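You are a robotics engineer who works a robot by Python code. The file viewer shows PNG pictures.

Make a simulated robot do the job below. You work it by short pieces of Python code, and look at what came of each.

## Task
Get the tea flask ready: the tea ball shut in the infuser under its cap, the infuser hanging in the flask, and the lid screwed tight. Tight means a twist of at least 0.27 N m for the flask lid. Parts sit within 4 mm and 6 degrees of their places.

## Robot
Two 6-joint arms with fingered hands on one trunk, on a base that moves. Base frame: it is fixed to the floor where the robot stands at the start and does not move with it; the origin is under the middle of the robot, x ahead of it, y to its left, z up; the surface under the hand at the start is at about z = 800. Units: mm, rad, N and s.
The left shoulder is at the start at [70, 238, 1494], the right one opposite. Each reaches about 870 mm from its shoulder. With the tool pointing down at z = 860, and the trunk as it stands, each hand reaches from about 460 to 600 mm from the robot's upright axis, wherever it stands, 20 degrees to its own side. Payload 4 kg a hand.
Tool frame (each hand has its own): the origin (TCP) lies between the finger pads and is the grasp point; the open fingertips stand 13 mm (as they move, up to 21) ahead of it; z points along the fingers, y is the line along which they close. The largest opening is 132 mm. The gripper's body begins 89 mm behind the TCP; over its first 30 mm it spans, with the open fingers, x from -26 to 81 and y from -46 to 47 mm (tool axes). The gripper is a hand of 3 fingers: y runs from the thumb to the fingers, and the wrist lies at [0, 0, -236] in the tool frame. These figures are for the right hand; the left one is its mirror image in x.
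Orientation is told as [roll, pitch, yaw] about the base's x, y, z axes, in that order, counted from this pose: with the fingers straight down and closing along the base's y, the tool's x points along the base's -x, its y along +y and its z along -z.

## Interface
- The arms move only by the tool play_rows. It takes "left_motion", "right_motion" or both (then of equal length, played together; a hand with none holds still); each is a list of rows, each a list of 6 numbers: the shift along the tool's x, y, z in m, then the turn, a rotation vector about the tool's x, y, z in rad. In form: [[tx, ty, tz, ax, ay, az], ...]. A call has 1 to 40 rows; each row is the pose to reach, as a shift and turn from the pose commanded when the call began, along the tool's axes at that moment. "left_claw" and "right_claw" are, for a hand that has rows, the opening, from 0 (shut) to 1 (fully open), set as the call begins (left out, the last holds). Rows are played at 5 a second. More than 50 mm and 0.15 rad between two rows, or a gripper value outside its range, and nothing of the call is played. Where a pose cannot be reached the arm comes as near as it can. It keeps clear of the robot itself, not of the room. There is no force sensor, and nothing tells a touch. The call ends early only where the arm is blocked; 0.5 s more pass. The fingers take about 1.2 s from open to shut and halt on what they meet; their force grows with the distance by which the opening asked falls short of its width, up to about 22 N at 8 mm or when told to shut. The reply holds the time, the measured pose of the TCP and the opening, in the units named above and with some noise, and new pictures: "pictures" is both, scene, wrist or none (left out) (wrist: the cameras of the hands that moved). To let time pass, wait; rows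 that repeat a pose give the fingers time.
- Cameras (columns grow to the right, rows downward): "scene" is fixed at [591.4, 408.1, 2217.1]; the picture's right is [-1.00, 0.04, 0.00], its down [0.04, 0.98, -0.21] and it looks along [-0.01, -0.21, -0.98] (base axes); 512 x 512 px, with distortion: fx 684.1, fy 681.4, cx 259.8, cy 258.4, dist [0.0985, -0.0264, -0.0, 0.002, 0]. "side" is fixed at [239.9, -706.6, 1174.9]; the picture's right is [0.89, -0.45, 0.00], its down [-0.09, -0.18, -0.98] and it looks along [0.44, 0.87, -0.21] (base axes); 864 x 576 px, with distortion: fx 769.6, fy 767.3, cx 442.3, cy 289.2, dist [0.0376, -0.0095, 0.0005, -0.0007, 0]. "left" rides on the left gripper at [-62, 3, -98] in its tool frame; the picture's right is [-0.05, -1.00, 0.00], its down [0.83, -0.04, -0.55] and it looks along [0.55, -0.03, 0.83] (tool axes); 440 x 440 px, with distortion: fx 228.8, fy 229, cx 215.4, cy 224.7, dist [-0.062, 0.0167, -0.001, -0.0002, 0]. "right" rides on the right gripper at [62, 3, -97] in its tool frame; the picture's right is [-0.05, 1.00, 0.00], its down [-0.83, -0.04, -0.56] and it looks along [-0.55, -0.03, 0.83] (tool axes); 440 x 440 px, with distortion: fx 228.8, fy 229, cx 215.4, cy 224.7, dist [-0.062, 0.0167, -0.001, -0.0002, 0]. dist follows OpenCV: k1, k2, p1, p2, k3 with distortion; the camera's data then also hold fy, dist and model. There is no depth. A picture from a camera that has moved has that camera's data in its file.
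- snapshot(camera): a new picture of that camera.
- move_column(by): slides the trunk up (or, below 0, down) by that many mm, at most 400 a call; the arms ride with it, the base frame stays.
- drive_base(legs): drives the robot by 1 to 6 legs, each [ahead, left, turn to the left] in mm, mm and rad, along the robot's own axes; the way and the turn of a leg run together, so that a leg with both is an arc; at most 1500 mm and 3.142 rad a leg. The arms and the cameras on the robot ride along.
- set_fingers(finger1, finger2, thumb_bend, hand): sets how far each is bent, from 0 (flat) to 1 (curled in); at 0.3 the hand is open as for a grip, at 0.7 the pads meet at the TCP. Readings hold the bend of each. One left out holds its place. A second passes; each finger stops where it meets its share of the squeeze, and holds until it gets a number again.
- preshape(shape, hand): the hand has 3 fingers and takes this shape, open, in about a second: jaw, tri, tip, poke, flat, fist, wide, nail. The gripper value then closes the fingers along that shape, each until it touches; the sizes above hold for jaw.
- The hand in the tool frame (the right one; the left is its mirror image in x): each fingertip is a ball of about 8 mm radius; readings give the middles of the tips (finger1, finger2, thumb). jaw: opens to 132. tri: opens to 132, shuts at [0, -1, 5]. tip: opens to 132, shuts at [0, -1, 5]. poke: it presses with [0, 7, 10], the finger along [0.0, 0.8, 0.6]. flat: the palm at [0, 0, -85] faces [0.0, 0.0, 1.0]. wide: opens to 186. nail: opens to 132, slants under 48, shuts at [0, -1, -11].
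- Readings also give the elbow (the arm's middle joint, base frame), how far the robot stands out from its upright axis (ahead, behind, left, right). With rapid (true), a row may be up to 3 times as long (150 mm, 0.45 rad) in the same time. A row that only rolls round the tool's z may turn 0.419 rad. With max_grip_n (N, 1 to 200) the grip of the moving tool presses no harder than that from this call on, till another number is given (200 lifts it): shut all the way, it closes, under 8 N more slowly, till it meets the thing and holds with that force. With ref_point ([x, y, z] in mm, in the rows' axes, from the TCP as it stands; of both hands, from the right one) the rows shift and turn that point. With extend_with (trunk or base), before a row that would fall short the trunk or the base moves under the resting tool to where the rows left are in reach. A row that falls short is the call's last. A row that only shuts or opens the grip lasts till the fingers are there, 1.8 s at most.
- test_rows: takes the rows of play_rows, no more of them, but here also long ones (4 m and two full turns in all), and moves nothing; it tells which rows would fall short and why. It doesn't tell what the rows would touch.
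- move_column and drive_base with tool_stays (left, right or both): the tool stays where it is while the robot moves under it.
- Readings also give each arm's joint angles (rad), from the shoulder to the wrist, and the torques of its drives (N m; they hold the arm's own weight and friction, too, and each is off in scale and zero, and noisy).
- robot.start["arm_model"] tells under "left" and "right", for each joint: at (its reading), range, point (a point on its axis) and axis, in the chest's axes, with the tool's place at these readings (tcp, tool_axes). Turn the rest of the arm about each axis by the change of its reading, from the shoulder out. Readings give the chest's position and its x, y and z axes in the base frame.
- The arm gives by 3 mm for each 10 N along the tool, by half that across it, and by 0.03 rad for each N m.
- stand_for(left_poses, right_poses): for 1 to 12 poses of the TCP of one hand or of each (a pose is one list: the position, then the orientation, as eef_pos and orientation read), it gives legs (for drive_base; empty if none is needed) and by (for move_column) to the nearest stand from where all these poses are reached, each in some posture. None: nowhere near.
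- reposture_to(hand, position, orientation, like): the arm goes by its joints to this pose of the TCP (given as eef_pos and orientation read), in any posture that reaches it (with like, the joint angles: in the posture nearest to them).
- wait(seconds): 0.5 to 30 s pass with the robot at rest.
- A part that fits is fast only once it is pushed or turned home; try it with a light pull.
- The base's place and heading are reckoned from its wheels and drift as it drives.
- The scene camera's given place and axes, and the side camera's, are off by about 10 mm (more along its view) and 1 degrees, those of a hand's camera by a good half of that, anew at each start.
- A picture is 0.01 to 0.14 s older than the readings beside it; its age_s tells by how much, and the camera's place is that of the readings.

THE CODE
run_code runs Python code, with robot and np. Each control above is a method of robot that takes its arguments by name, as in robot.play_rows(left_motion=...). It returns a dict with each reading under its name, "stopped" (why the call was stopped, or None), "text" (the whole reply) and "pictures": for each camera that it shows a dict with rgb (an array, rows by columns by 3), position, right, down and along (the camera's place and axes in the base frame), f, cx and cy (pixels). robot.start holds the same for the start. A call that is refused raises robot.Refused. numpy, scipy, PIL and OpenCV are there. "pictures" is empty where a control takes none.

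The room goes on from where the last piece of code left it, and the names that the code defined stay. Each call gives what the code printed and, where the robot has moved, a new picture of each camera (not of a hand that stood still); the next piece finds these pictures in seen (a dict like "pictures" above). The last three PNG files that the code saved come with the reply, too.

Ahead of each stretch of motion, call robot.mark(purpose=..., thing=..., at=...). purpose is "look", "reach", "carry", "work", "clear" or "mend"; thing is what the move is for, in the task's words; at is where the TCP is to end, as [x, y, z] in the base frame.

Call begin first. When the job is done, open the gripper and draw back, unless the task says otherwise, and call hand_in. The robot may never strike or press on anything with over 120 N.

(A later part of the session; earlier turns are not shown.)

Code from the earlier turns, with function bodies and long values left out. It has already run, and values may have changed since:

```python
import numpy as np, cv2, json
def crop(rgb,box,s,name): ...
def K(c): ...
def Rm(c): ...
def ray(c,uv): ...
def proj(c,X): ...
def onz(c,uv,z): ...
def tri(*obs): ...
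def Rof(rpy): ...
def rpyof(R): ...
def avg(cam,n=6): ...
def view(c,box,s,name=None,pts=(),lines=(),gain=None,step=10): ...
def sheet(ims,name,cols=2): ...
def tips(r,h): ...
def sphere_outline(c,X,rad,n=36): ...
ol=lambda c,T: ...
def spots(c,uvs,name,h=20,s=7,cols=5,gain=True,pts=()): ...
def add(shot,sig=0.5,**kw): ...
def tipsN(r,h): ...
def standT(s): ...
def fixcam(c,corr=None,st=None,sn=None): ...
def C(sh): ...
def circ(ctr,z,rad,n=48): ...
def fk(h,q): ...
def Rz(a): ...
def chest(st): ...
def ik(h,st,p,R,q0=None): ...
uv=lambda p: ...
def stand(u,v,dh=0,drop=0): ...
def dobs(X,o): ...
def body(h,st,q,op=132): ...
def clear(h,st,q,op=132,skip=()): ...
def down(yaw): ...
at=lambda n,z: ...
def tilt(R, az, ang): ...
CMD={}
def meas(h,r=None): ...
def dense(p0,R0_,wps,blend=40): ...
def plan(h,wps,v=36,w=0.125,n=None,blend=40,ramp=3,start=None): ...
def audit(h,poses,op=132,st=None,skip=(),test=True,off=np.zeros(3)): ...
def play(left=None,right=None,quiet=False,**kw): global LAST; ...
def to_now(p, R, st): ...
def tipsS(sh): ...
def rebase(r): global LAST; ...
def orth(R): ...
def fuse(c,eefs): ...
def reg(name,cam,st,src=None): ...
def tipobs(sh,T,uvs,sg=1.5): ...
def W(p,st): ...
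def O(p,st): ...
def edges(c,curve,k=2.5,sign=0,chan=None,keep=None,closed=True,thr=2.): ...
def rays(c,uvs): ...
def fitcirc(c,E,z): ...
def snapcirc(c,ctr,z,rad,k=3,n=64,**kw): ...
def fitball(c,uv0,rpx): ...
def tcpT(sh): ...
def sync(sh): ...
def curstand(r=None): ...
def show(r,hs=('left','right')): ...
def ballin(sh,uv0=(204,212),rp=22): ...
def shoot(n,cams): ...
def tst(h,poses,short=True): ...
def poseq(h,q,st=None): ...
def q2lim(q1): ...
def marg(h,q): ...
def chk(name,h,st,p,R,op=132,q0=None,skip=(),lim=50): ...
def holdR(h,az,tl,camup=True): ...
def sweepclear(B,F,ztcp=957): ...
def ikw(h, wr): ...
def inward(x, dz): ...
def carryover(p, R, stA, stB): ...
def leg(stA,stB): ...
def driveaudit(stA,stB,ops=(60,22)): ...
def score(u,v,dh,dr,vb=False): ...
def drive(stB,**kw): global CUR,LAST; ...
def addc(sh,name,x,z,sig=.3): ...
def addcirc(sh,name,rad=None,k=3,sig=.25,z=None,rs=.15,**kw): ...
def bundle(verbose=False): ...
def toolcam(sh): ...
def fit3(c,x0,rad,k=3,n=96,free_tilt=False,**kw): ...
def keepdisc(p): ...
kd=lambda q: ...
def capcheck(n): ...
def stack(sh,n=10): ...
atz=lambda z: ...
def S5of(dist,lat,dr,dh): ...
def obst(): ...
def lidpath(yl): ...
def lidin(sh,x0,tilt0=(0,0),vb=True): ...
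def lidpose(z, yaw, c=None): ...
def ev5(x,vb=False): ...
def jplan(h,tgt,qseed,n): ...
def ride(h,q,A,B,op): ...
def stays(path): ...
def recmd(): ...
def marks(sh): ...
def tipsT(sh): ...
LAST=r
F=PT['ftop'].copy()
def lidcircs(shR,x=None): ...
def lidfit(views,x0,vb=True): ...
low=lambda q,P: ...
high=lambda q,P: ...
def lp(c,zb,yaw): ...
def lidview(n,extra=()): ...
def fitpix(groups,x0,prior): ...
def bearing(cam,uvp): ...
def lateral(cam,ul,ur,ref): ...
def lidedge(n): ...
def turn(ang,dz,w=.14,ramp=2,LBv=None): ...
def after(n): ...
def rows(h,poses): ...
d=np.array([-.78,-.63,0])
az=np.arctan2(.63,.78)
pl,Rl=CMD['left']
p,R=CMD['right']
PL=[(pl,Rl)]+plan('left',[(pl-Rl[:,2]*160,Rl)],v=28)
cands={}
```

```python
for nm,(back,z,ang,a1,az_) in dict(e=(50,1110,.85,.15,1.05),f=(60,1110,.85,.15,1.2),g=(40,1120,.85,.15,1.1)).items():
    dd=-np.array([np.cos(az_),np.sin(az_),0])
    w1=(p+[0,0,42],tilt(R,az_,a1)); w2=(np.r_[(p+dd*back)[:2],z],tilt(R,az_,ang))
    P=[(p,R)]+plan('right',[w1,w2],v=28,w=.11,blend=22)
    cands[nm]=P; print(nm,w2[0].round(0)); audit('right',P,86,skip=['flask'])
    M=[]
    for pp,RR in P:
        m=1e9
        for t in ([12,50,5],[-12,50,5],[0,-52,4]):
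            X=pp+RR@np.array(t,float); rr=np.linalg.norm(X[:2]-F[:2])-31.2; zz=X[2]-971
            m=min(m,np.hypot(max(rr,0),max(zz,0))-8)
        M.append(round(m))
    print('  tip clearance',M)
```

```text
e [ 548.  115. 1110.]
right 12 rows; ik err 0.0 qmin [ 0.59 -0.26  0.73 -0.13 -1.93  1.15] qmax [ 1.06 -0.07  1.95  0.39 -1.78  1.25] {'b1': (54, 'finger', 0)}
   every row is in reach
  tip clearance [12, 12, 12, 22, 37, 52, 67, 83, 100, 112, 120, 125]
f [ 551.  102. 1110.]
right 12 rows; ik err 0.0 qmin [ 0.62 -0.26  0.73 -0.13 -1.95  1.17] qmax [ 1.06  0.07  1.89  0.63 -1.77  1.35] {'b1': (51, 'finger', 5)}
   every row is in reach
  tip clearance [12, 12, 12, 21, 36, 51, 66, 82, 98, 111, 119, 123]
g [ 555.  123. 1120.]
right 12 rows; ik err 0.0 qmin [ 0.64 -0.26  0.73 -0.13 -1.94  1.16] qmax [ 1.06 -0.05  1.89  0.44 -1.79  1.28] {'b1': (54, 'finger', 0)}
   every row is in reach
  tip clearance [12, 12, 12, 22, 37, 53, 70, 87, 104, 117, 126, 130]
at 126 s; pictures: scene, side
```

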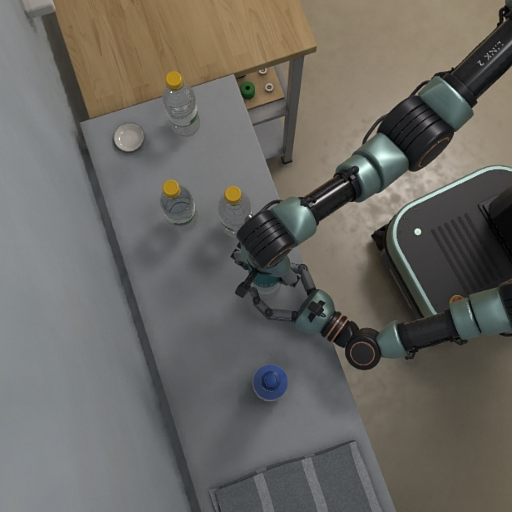

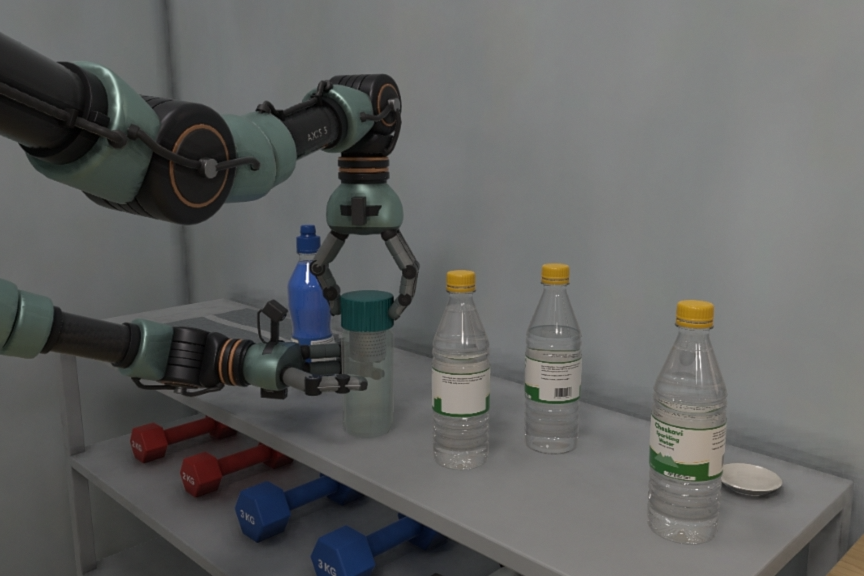

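```python
P=cands['e']
robot.mark(purpose='clear',thing='flask lid',at=[548,119,1110])
play(right=P,right_claw=.66)
shoot(55,('left','side','scene')); lidedge(55)
print(LAST['left_eef_pos'],LAST['left_orientation'])
sheet([view(C('left54'),(125,0,345,200),4,gain=True),view(C('left55'),(125,0,345,200),4,gain=True)],'a.png')
```

```text
t 130.6 stopped None base [-68.6, -39.3, 0.437] chest [-62.1, -34.2, 1272.2]
right [ 547.   113.7 1109.9] [-0.043, 0.849, -2.155] dev [-0.9 -1.2 -0.1] [-0.003 -0.005 -0.001] w 84.4 
   tips [[11.2, 50.7, 5.7], [-11.5, 51.1, 5.8], [-0.1, -53.0, 4.3]] bend [0.44, 0.44, 0.45] 
   q [0.588, -0.077, 0.0, 1.96, 0.379, -1.785, 1.248] tau [13.05, -2.08, -0.53, 4.43, 0.22, 0.45, -0.13]
lid edge z 933.54 (rel. left TCP 61.62) slope 0.004
[571.9, 164.7, 872.5] [0.018, -1.533, -0.656]
at 131 s; pictures: scene, right, side, a.png
```

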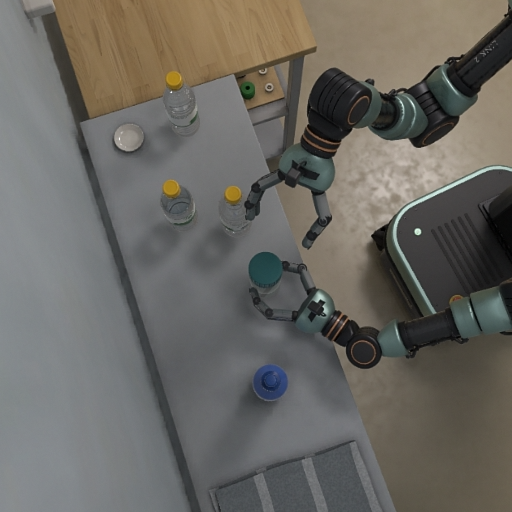

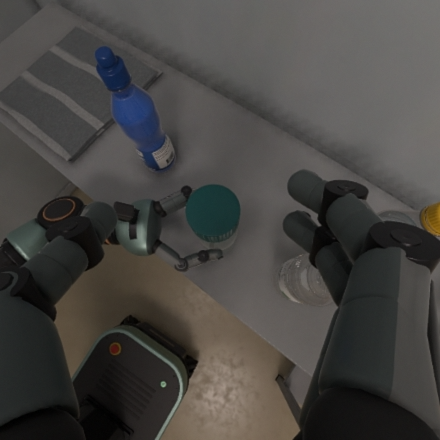

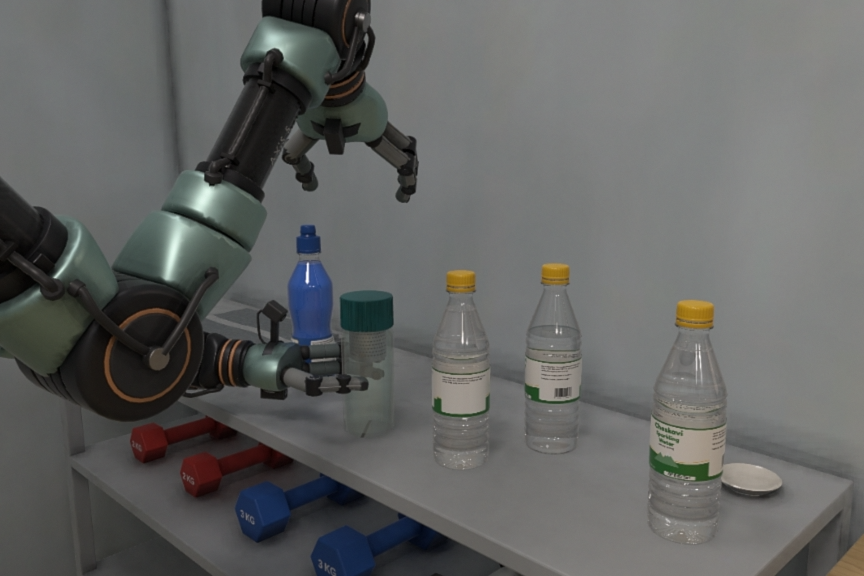

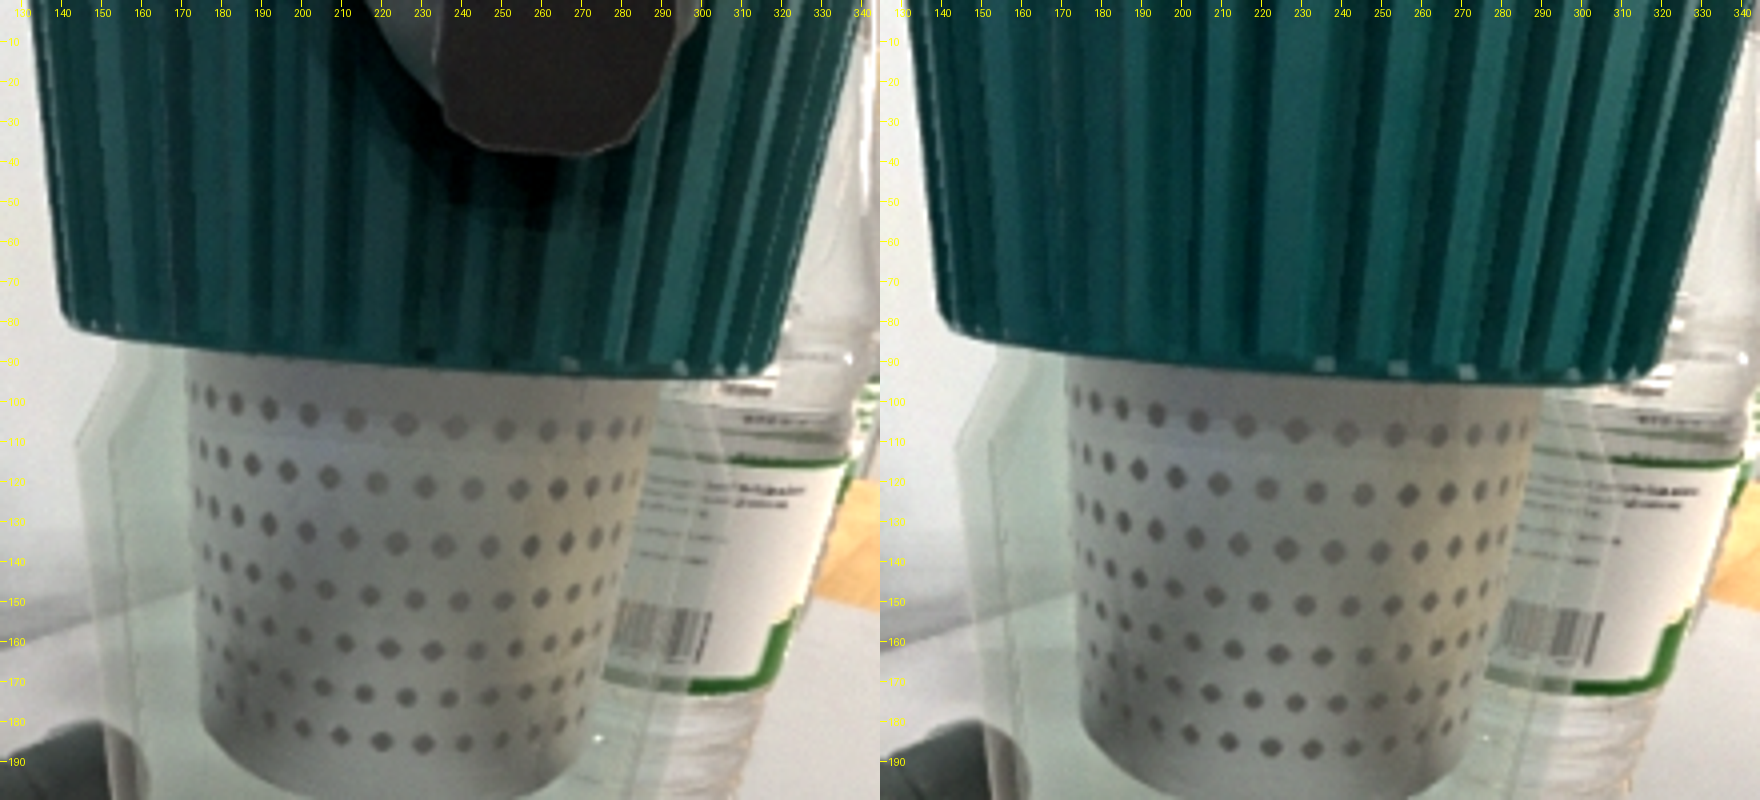

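```python
pl,Rl=CMD['left']
PL=[(pl,Rl)]+plan('left',[(pl-Rl[:,2]*175,Rl)],v=28); audit('left',PL,92,skip=['flask'])
assert tst('left',PL).startswith('every')
robot.mark(purpose='clear',thing='flask',at=[float(x) for x in (PL[-1][0]+[1,3,0]).round(0)])
play(left=PL,left_claw=.7)
shoot(56,('left','side','scene','right'))
sheet([view(C('side56'),(300,270,440,450),5,gain=True),view(C('left56'),(150,0,310,200),4.5,gain=True)],'a.png')
```

```text
left 11 rows; ik err 0.0 qmin [ 0.18 -0.19  0.56  1.57 -1.1  -0.46] qmax [ 0.6   0.08  1.25  1.68 -0.94 -0.14] {'blue': (56, 'finger', 4)}
   every row is in reach
t 135.1 stopped None base [-68.6, -39.3, 0.437] chest [-63.6, -34.3, 1271.8]
left [430.  263.9 879.1] [-0.006, -1.528, -0.634] dev [ 0.9 -1.7 -0. ] [ 0.001  0.002 -0.003] w 89.4 
   tips [[-11.8, 54.2, 5.5], [12.1, 54.5, 5.3], [-0.1, -55.0, 4.6]] bend [0.42, 0.42, 0.43] 
   q [0.176, 0.082, 0.0, 1.257, 1.677, -1.098, -0.134] tau [10.9, -0.23, -0.01, 5.96, 0.72, -0.04, 0.0]
Traceback (most recent call last):
  File "code102", line 7, in <module>
    sheet([view(C('side56'),(300,270,440,450),5,gain=True),view(C('left56'),(150,0,310,200),4.5,gain=True)],'a.png')
                                                           ~~~~^^^^^^^^^^^^^^^^^^^^^^^^^^^^^^^^^^^^^^^^^^^
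  File "code3", line 22, in view
    im=im.resize((im.width*s,im.height*s),Image.BICUBIC); d=ImageDraw.Draw(im)
TypeError: 'float' object cannot be interpreted as an integer
at 135 s; pictures: scene, left, side
```

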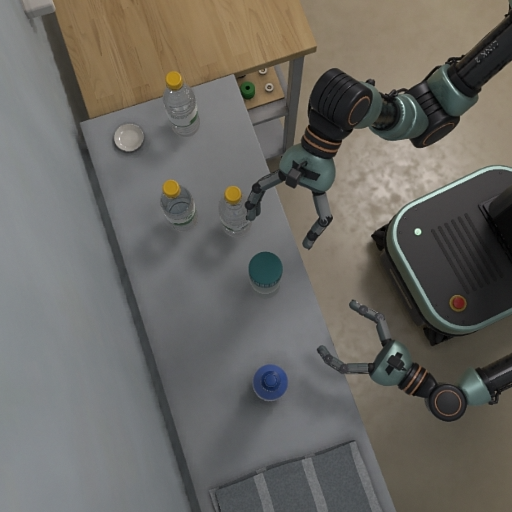

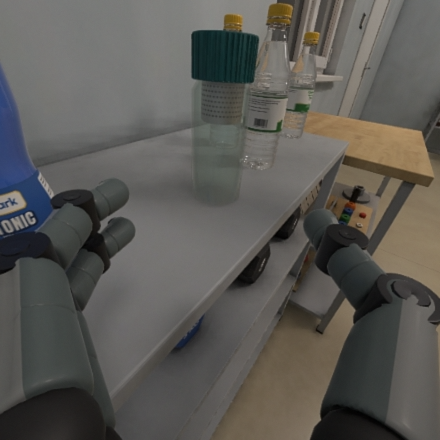

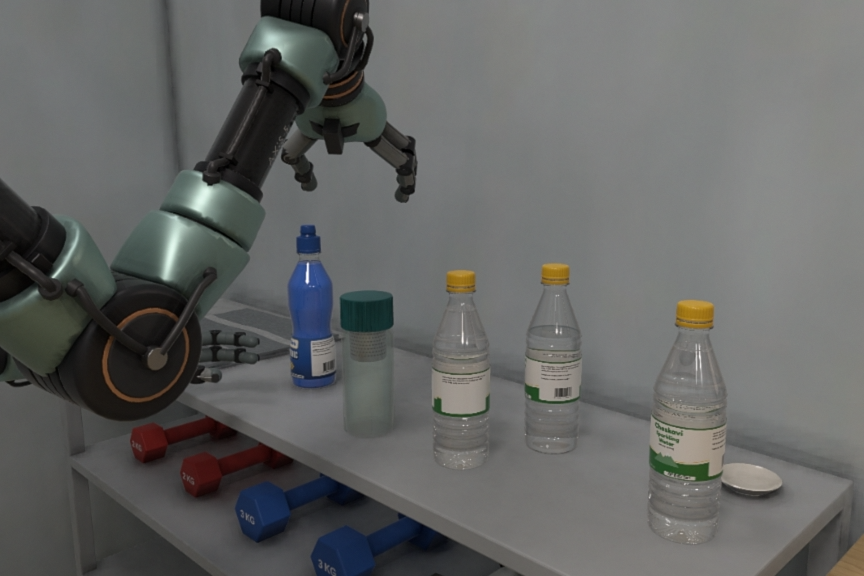

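```python
sheet([view(C('side56'),(300,270,440,450),5,gain=True),view(C('left56'),(150,0,310,220),4,gain=True)],'a.png')
from PIL import Image
a=robot.start['pictures']['scene']['rgb']; b=robot.snapshot(camera='scene')['pictures']['scene']['rgb']
Image.fromarray(np.hstack([a[40:512,40:400],b[40:512,40:400]]).astype('uint8')).resize((1440,944),Image.BICUBIC).save('b.png')
a=robot.start['pictures']['side']['rgb']; b=robot.snapshot(camera='side')['pictures']['side']['rgb']
Image.fromarray(np.hstack([a,b]).astype('uint8')).save('c.png')
```

```text
at 135 s; pictures: a.png, b.png, c.png
```

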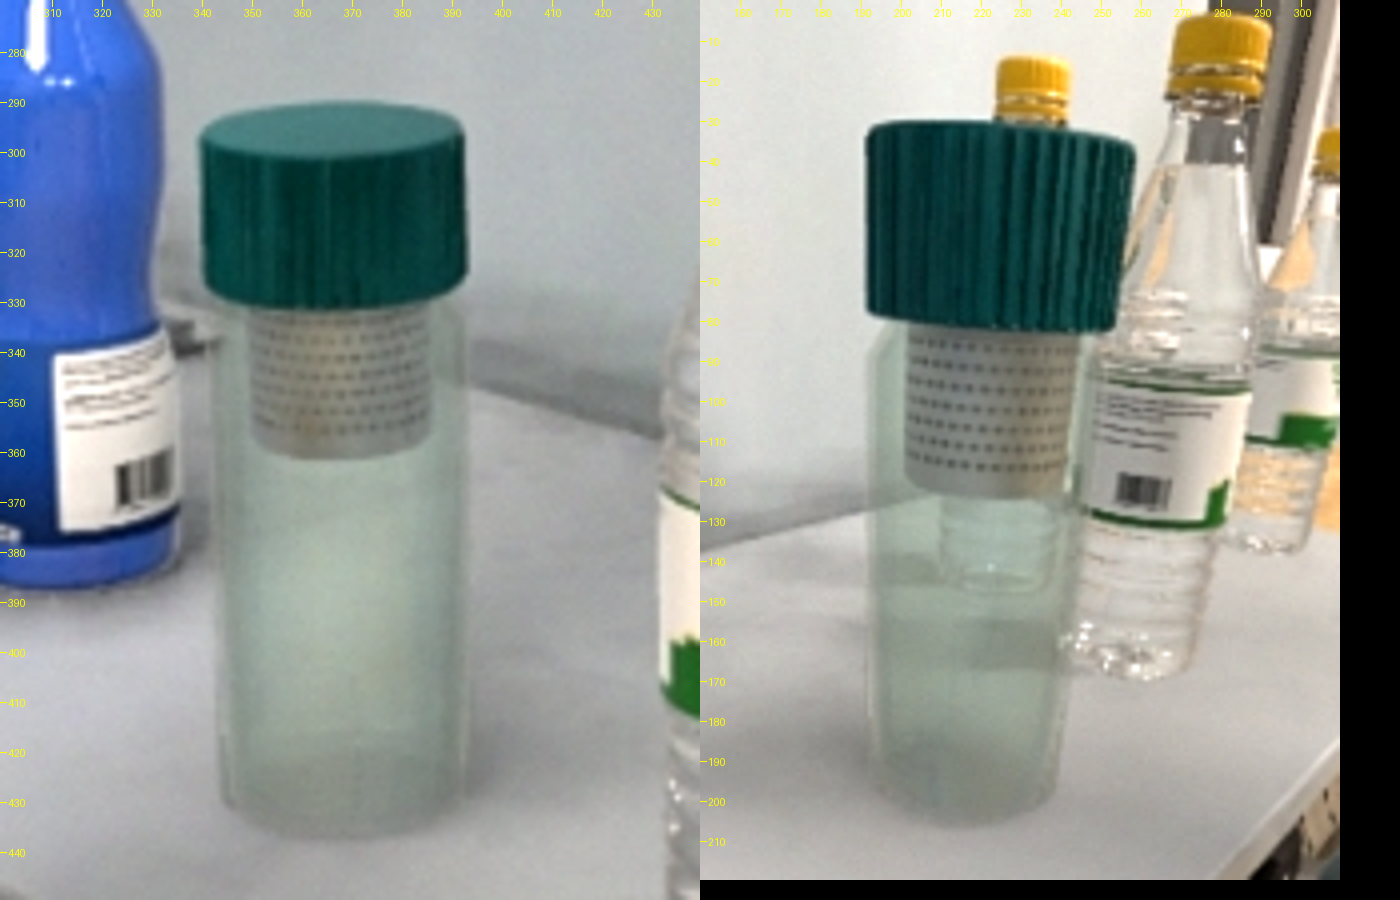

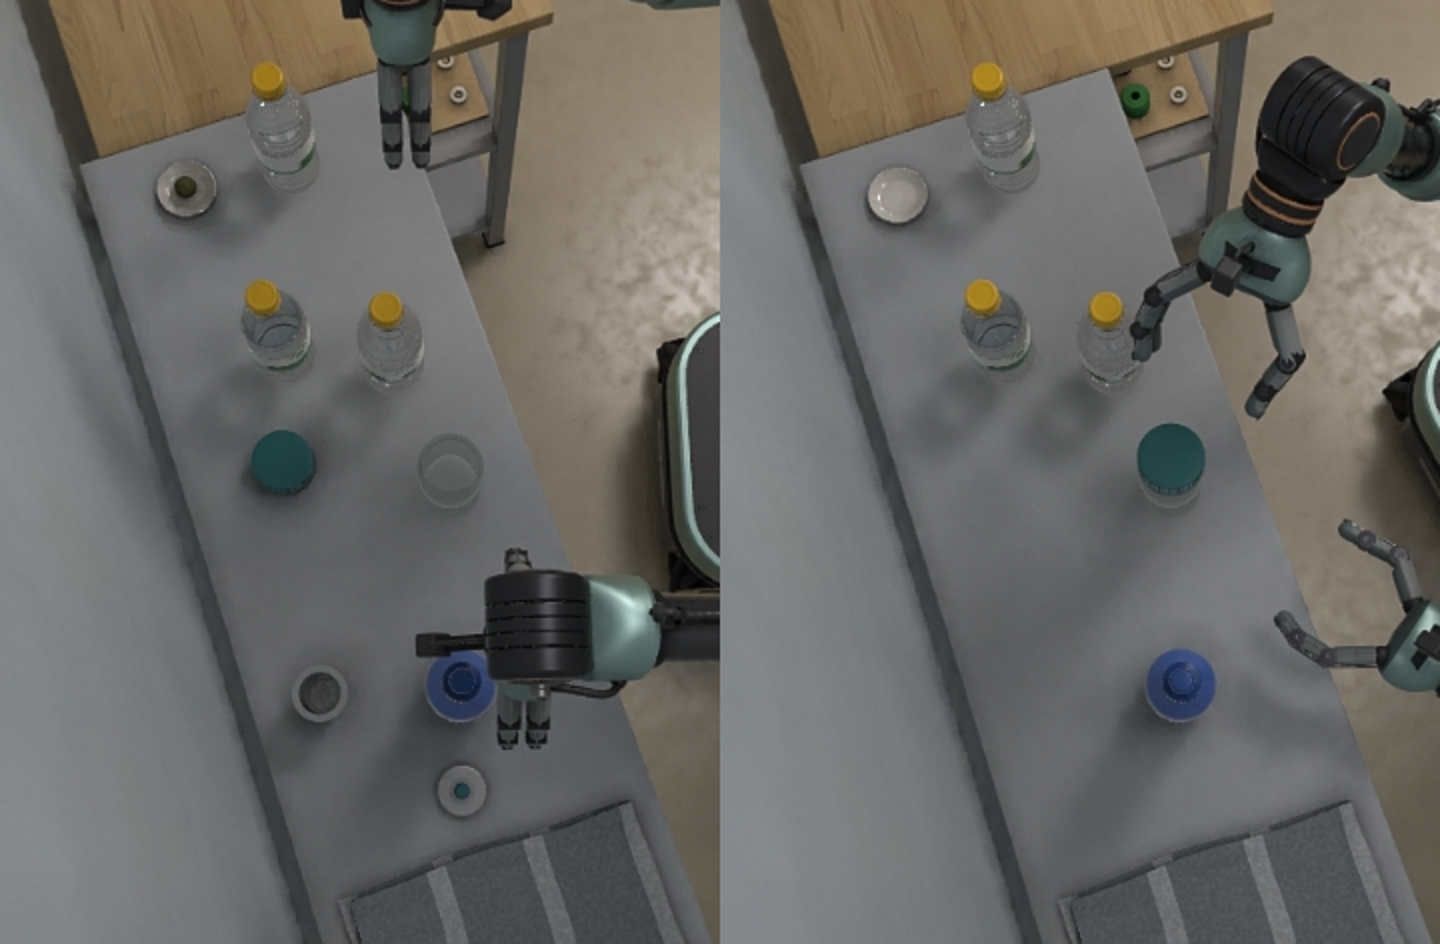

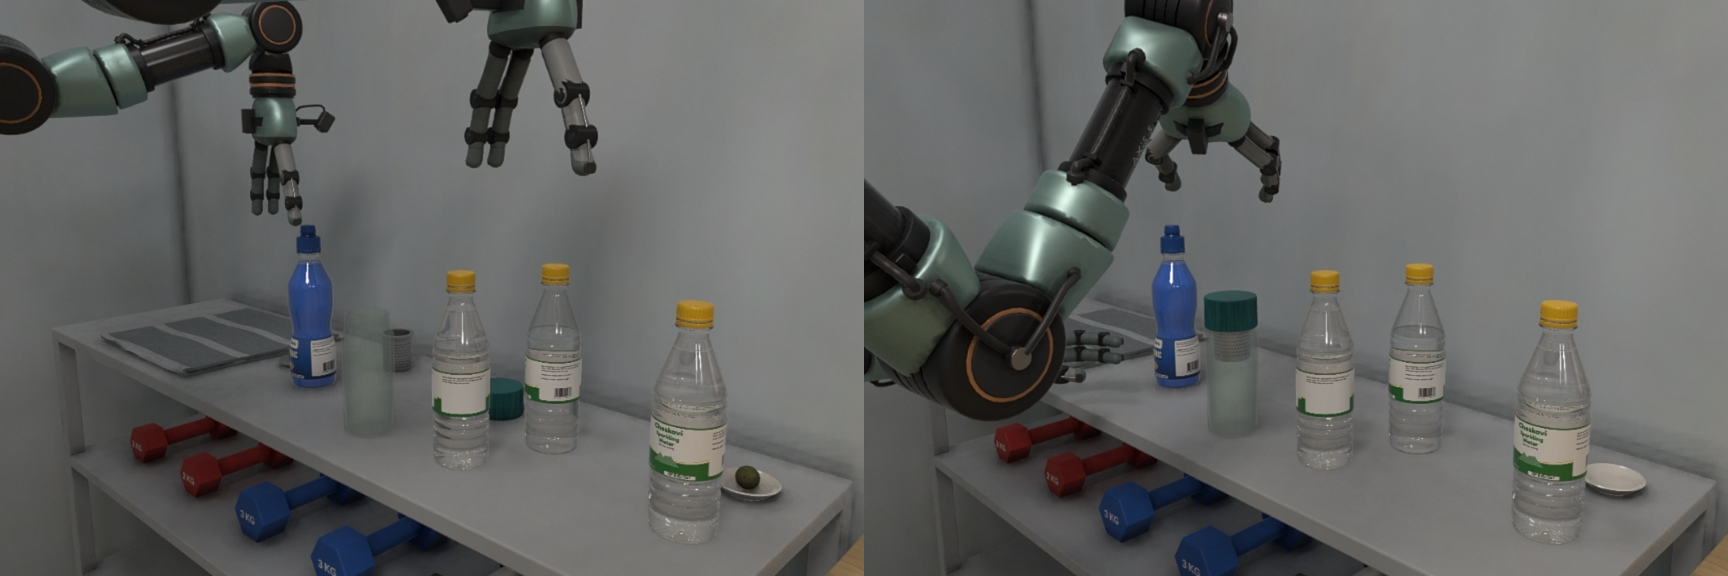

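Request:
hand_in()

```text
Handed in.
```

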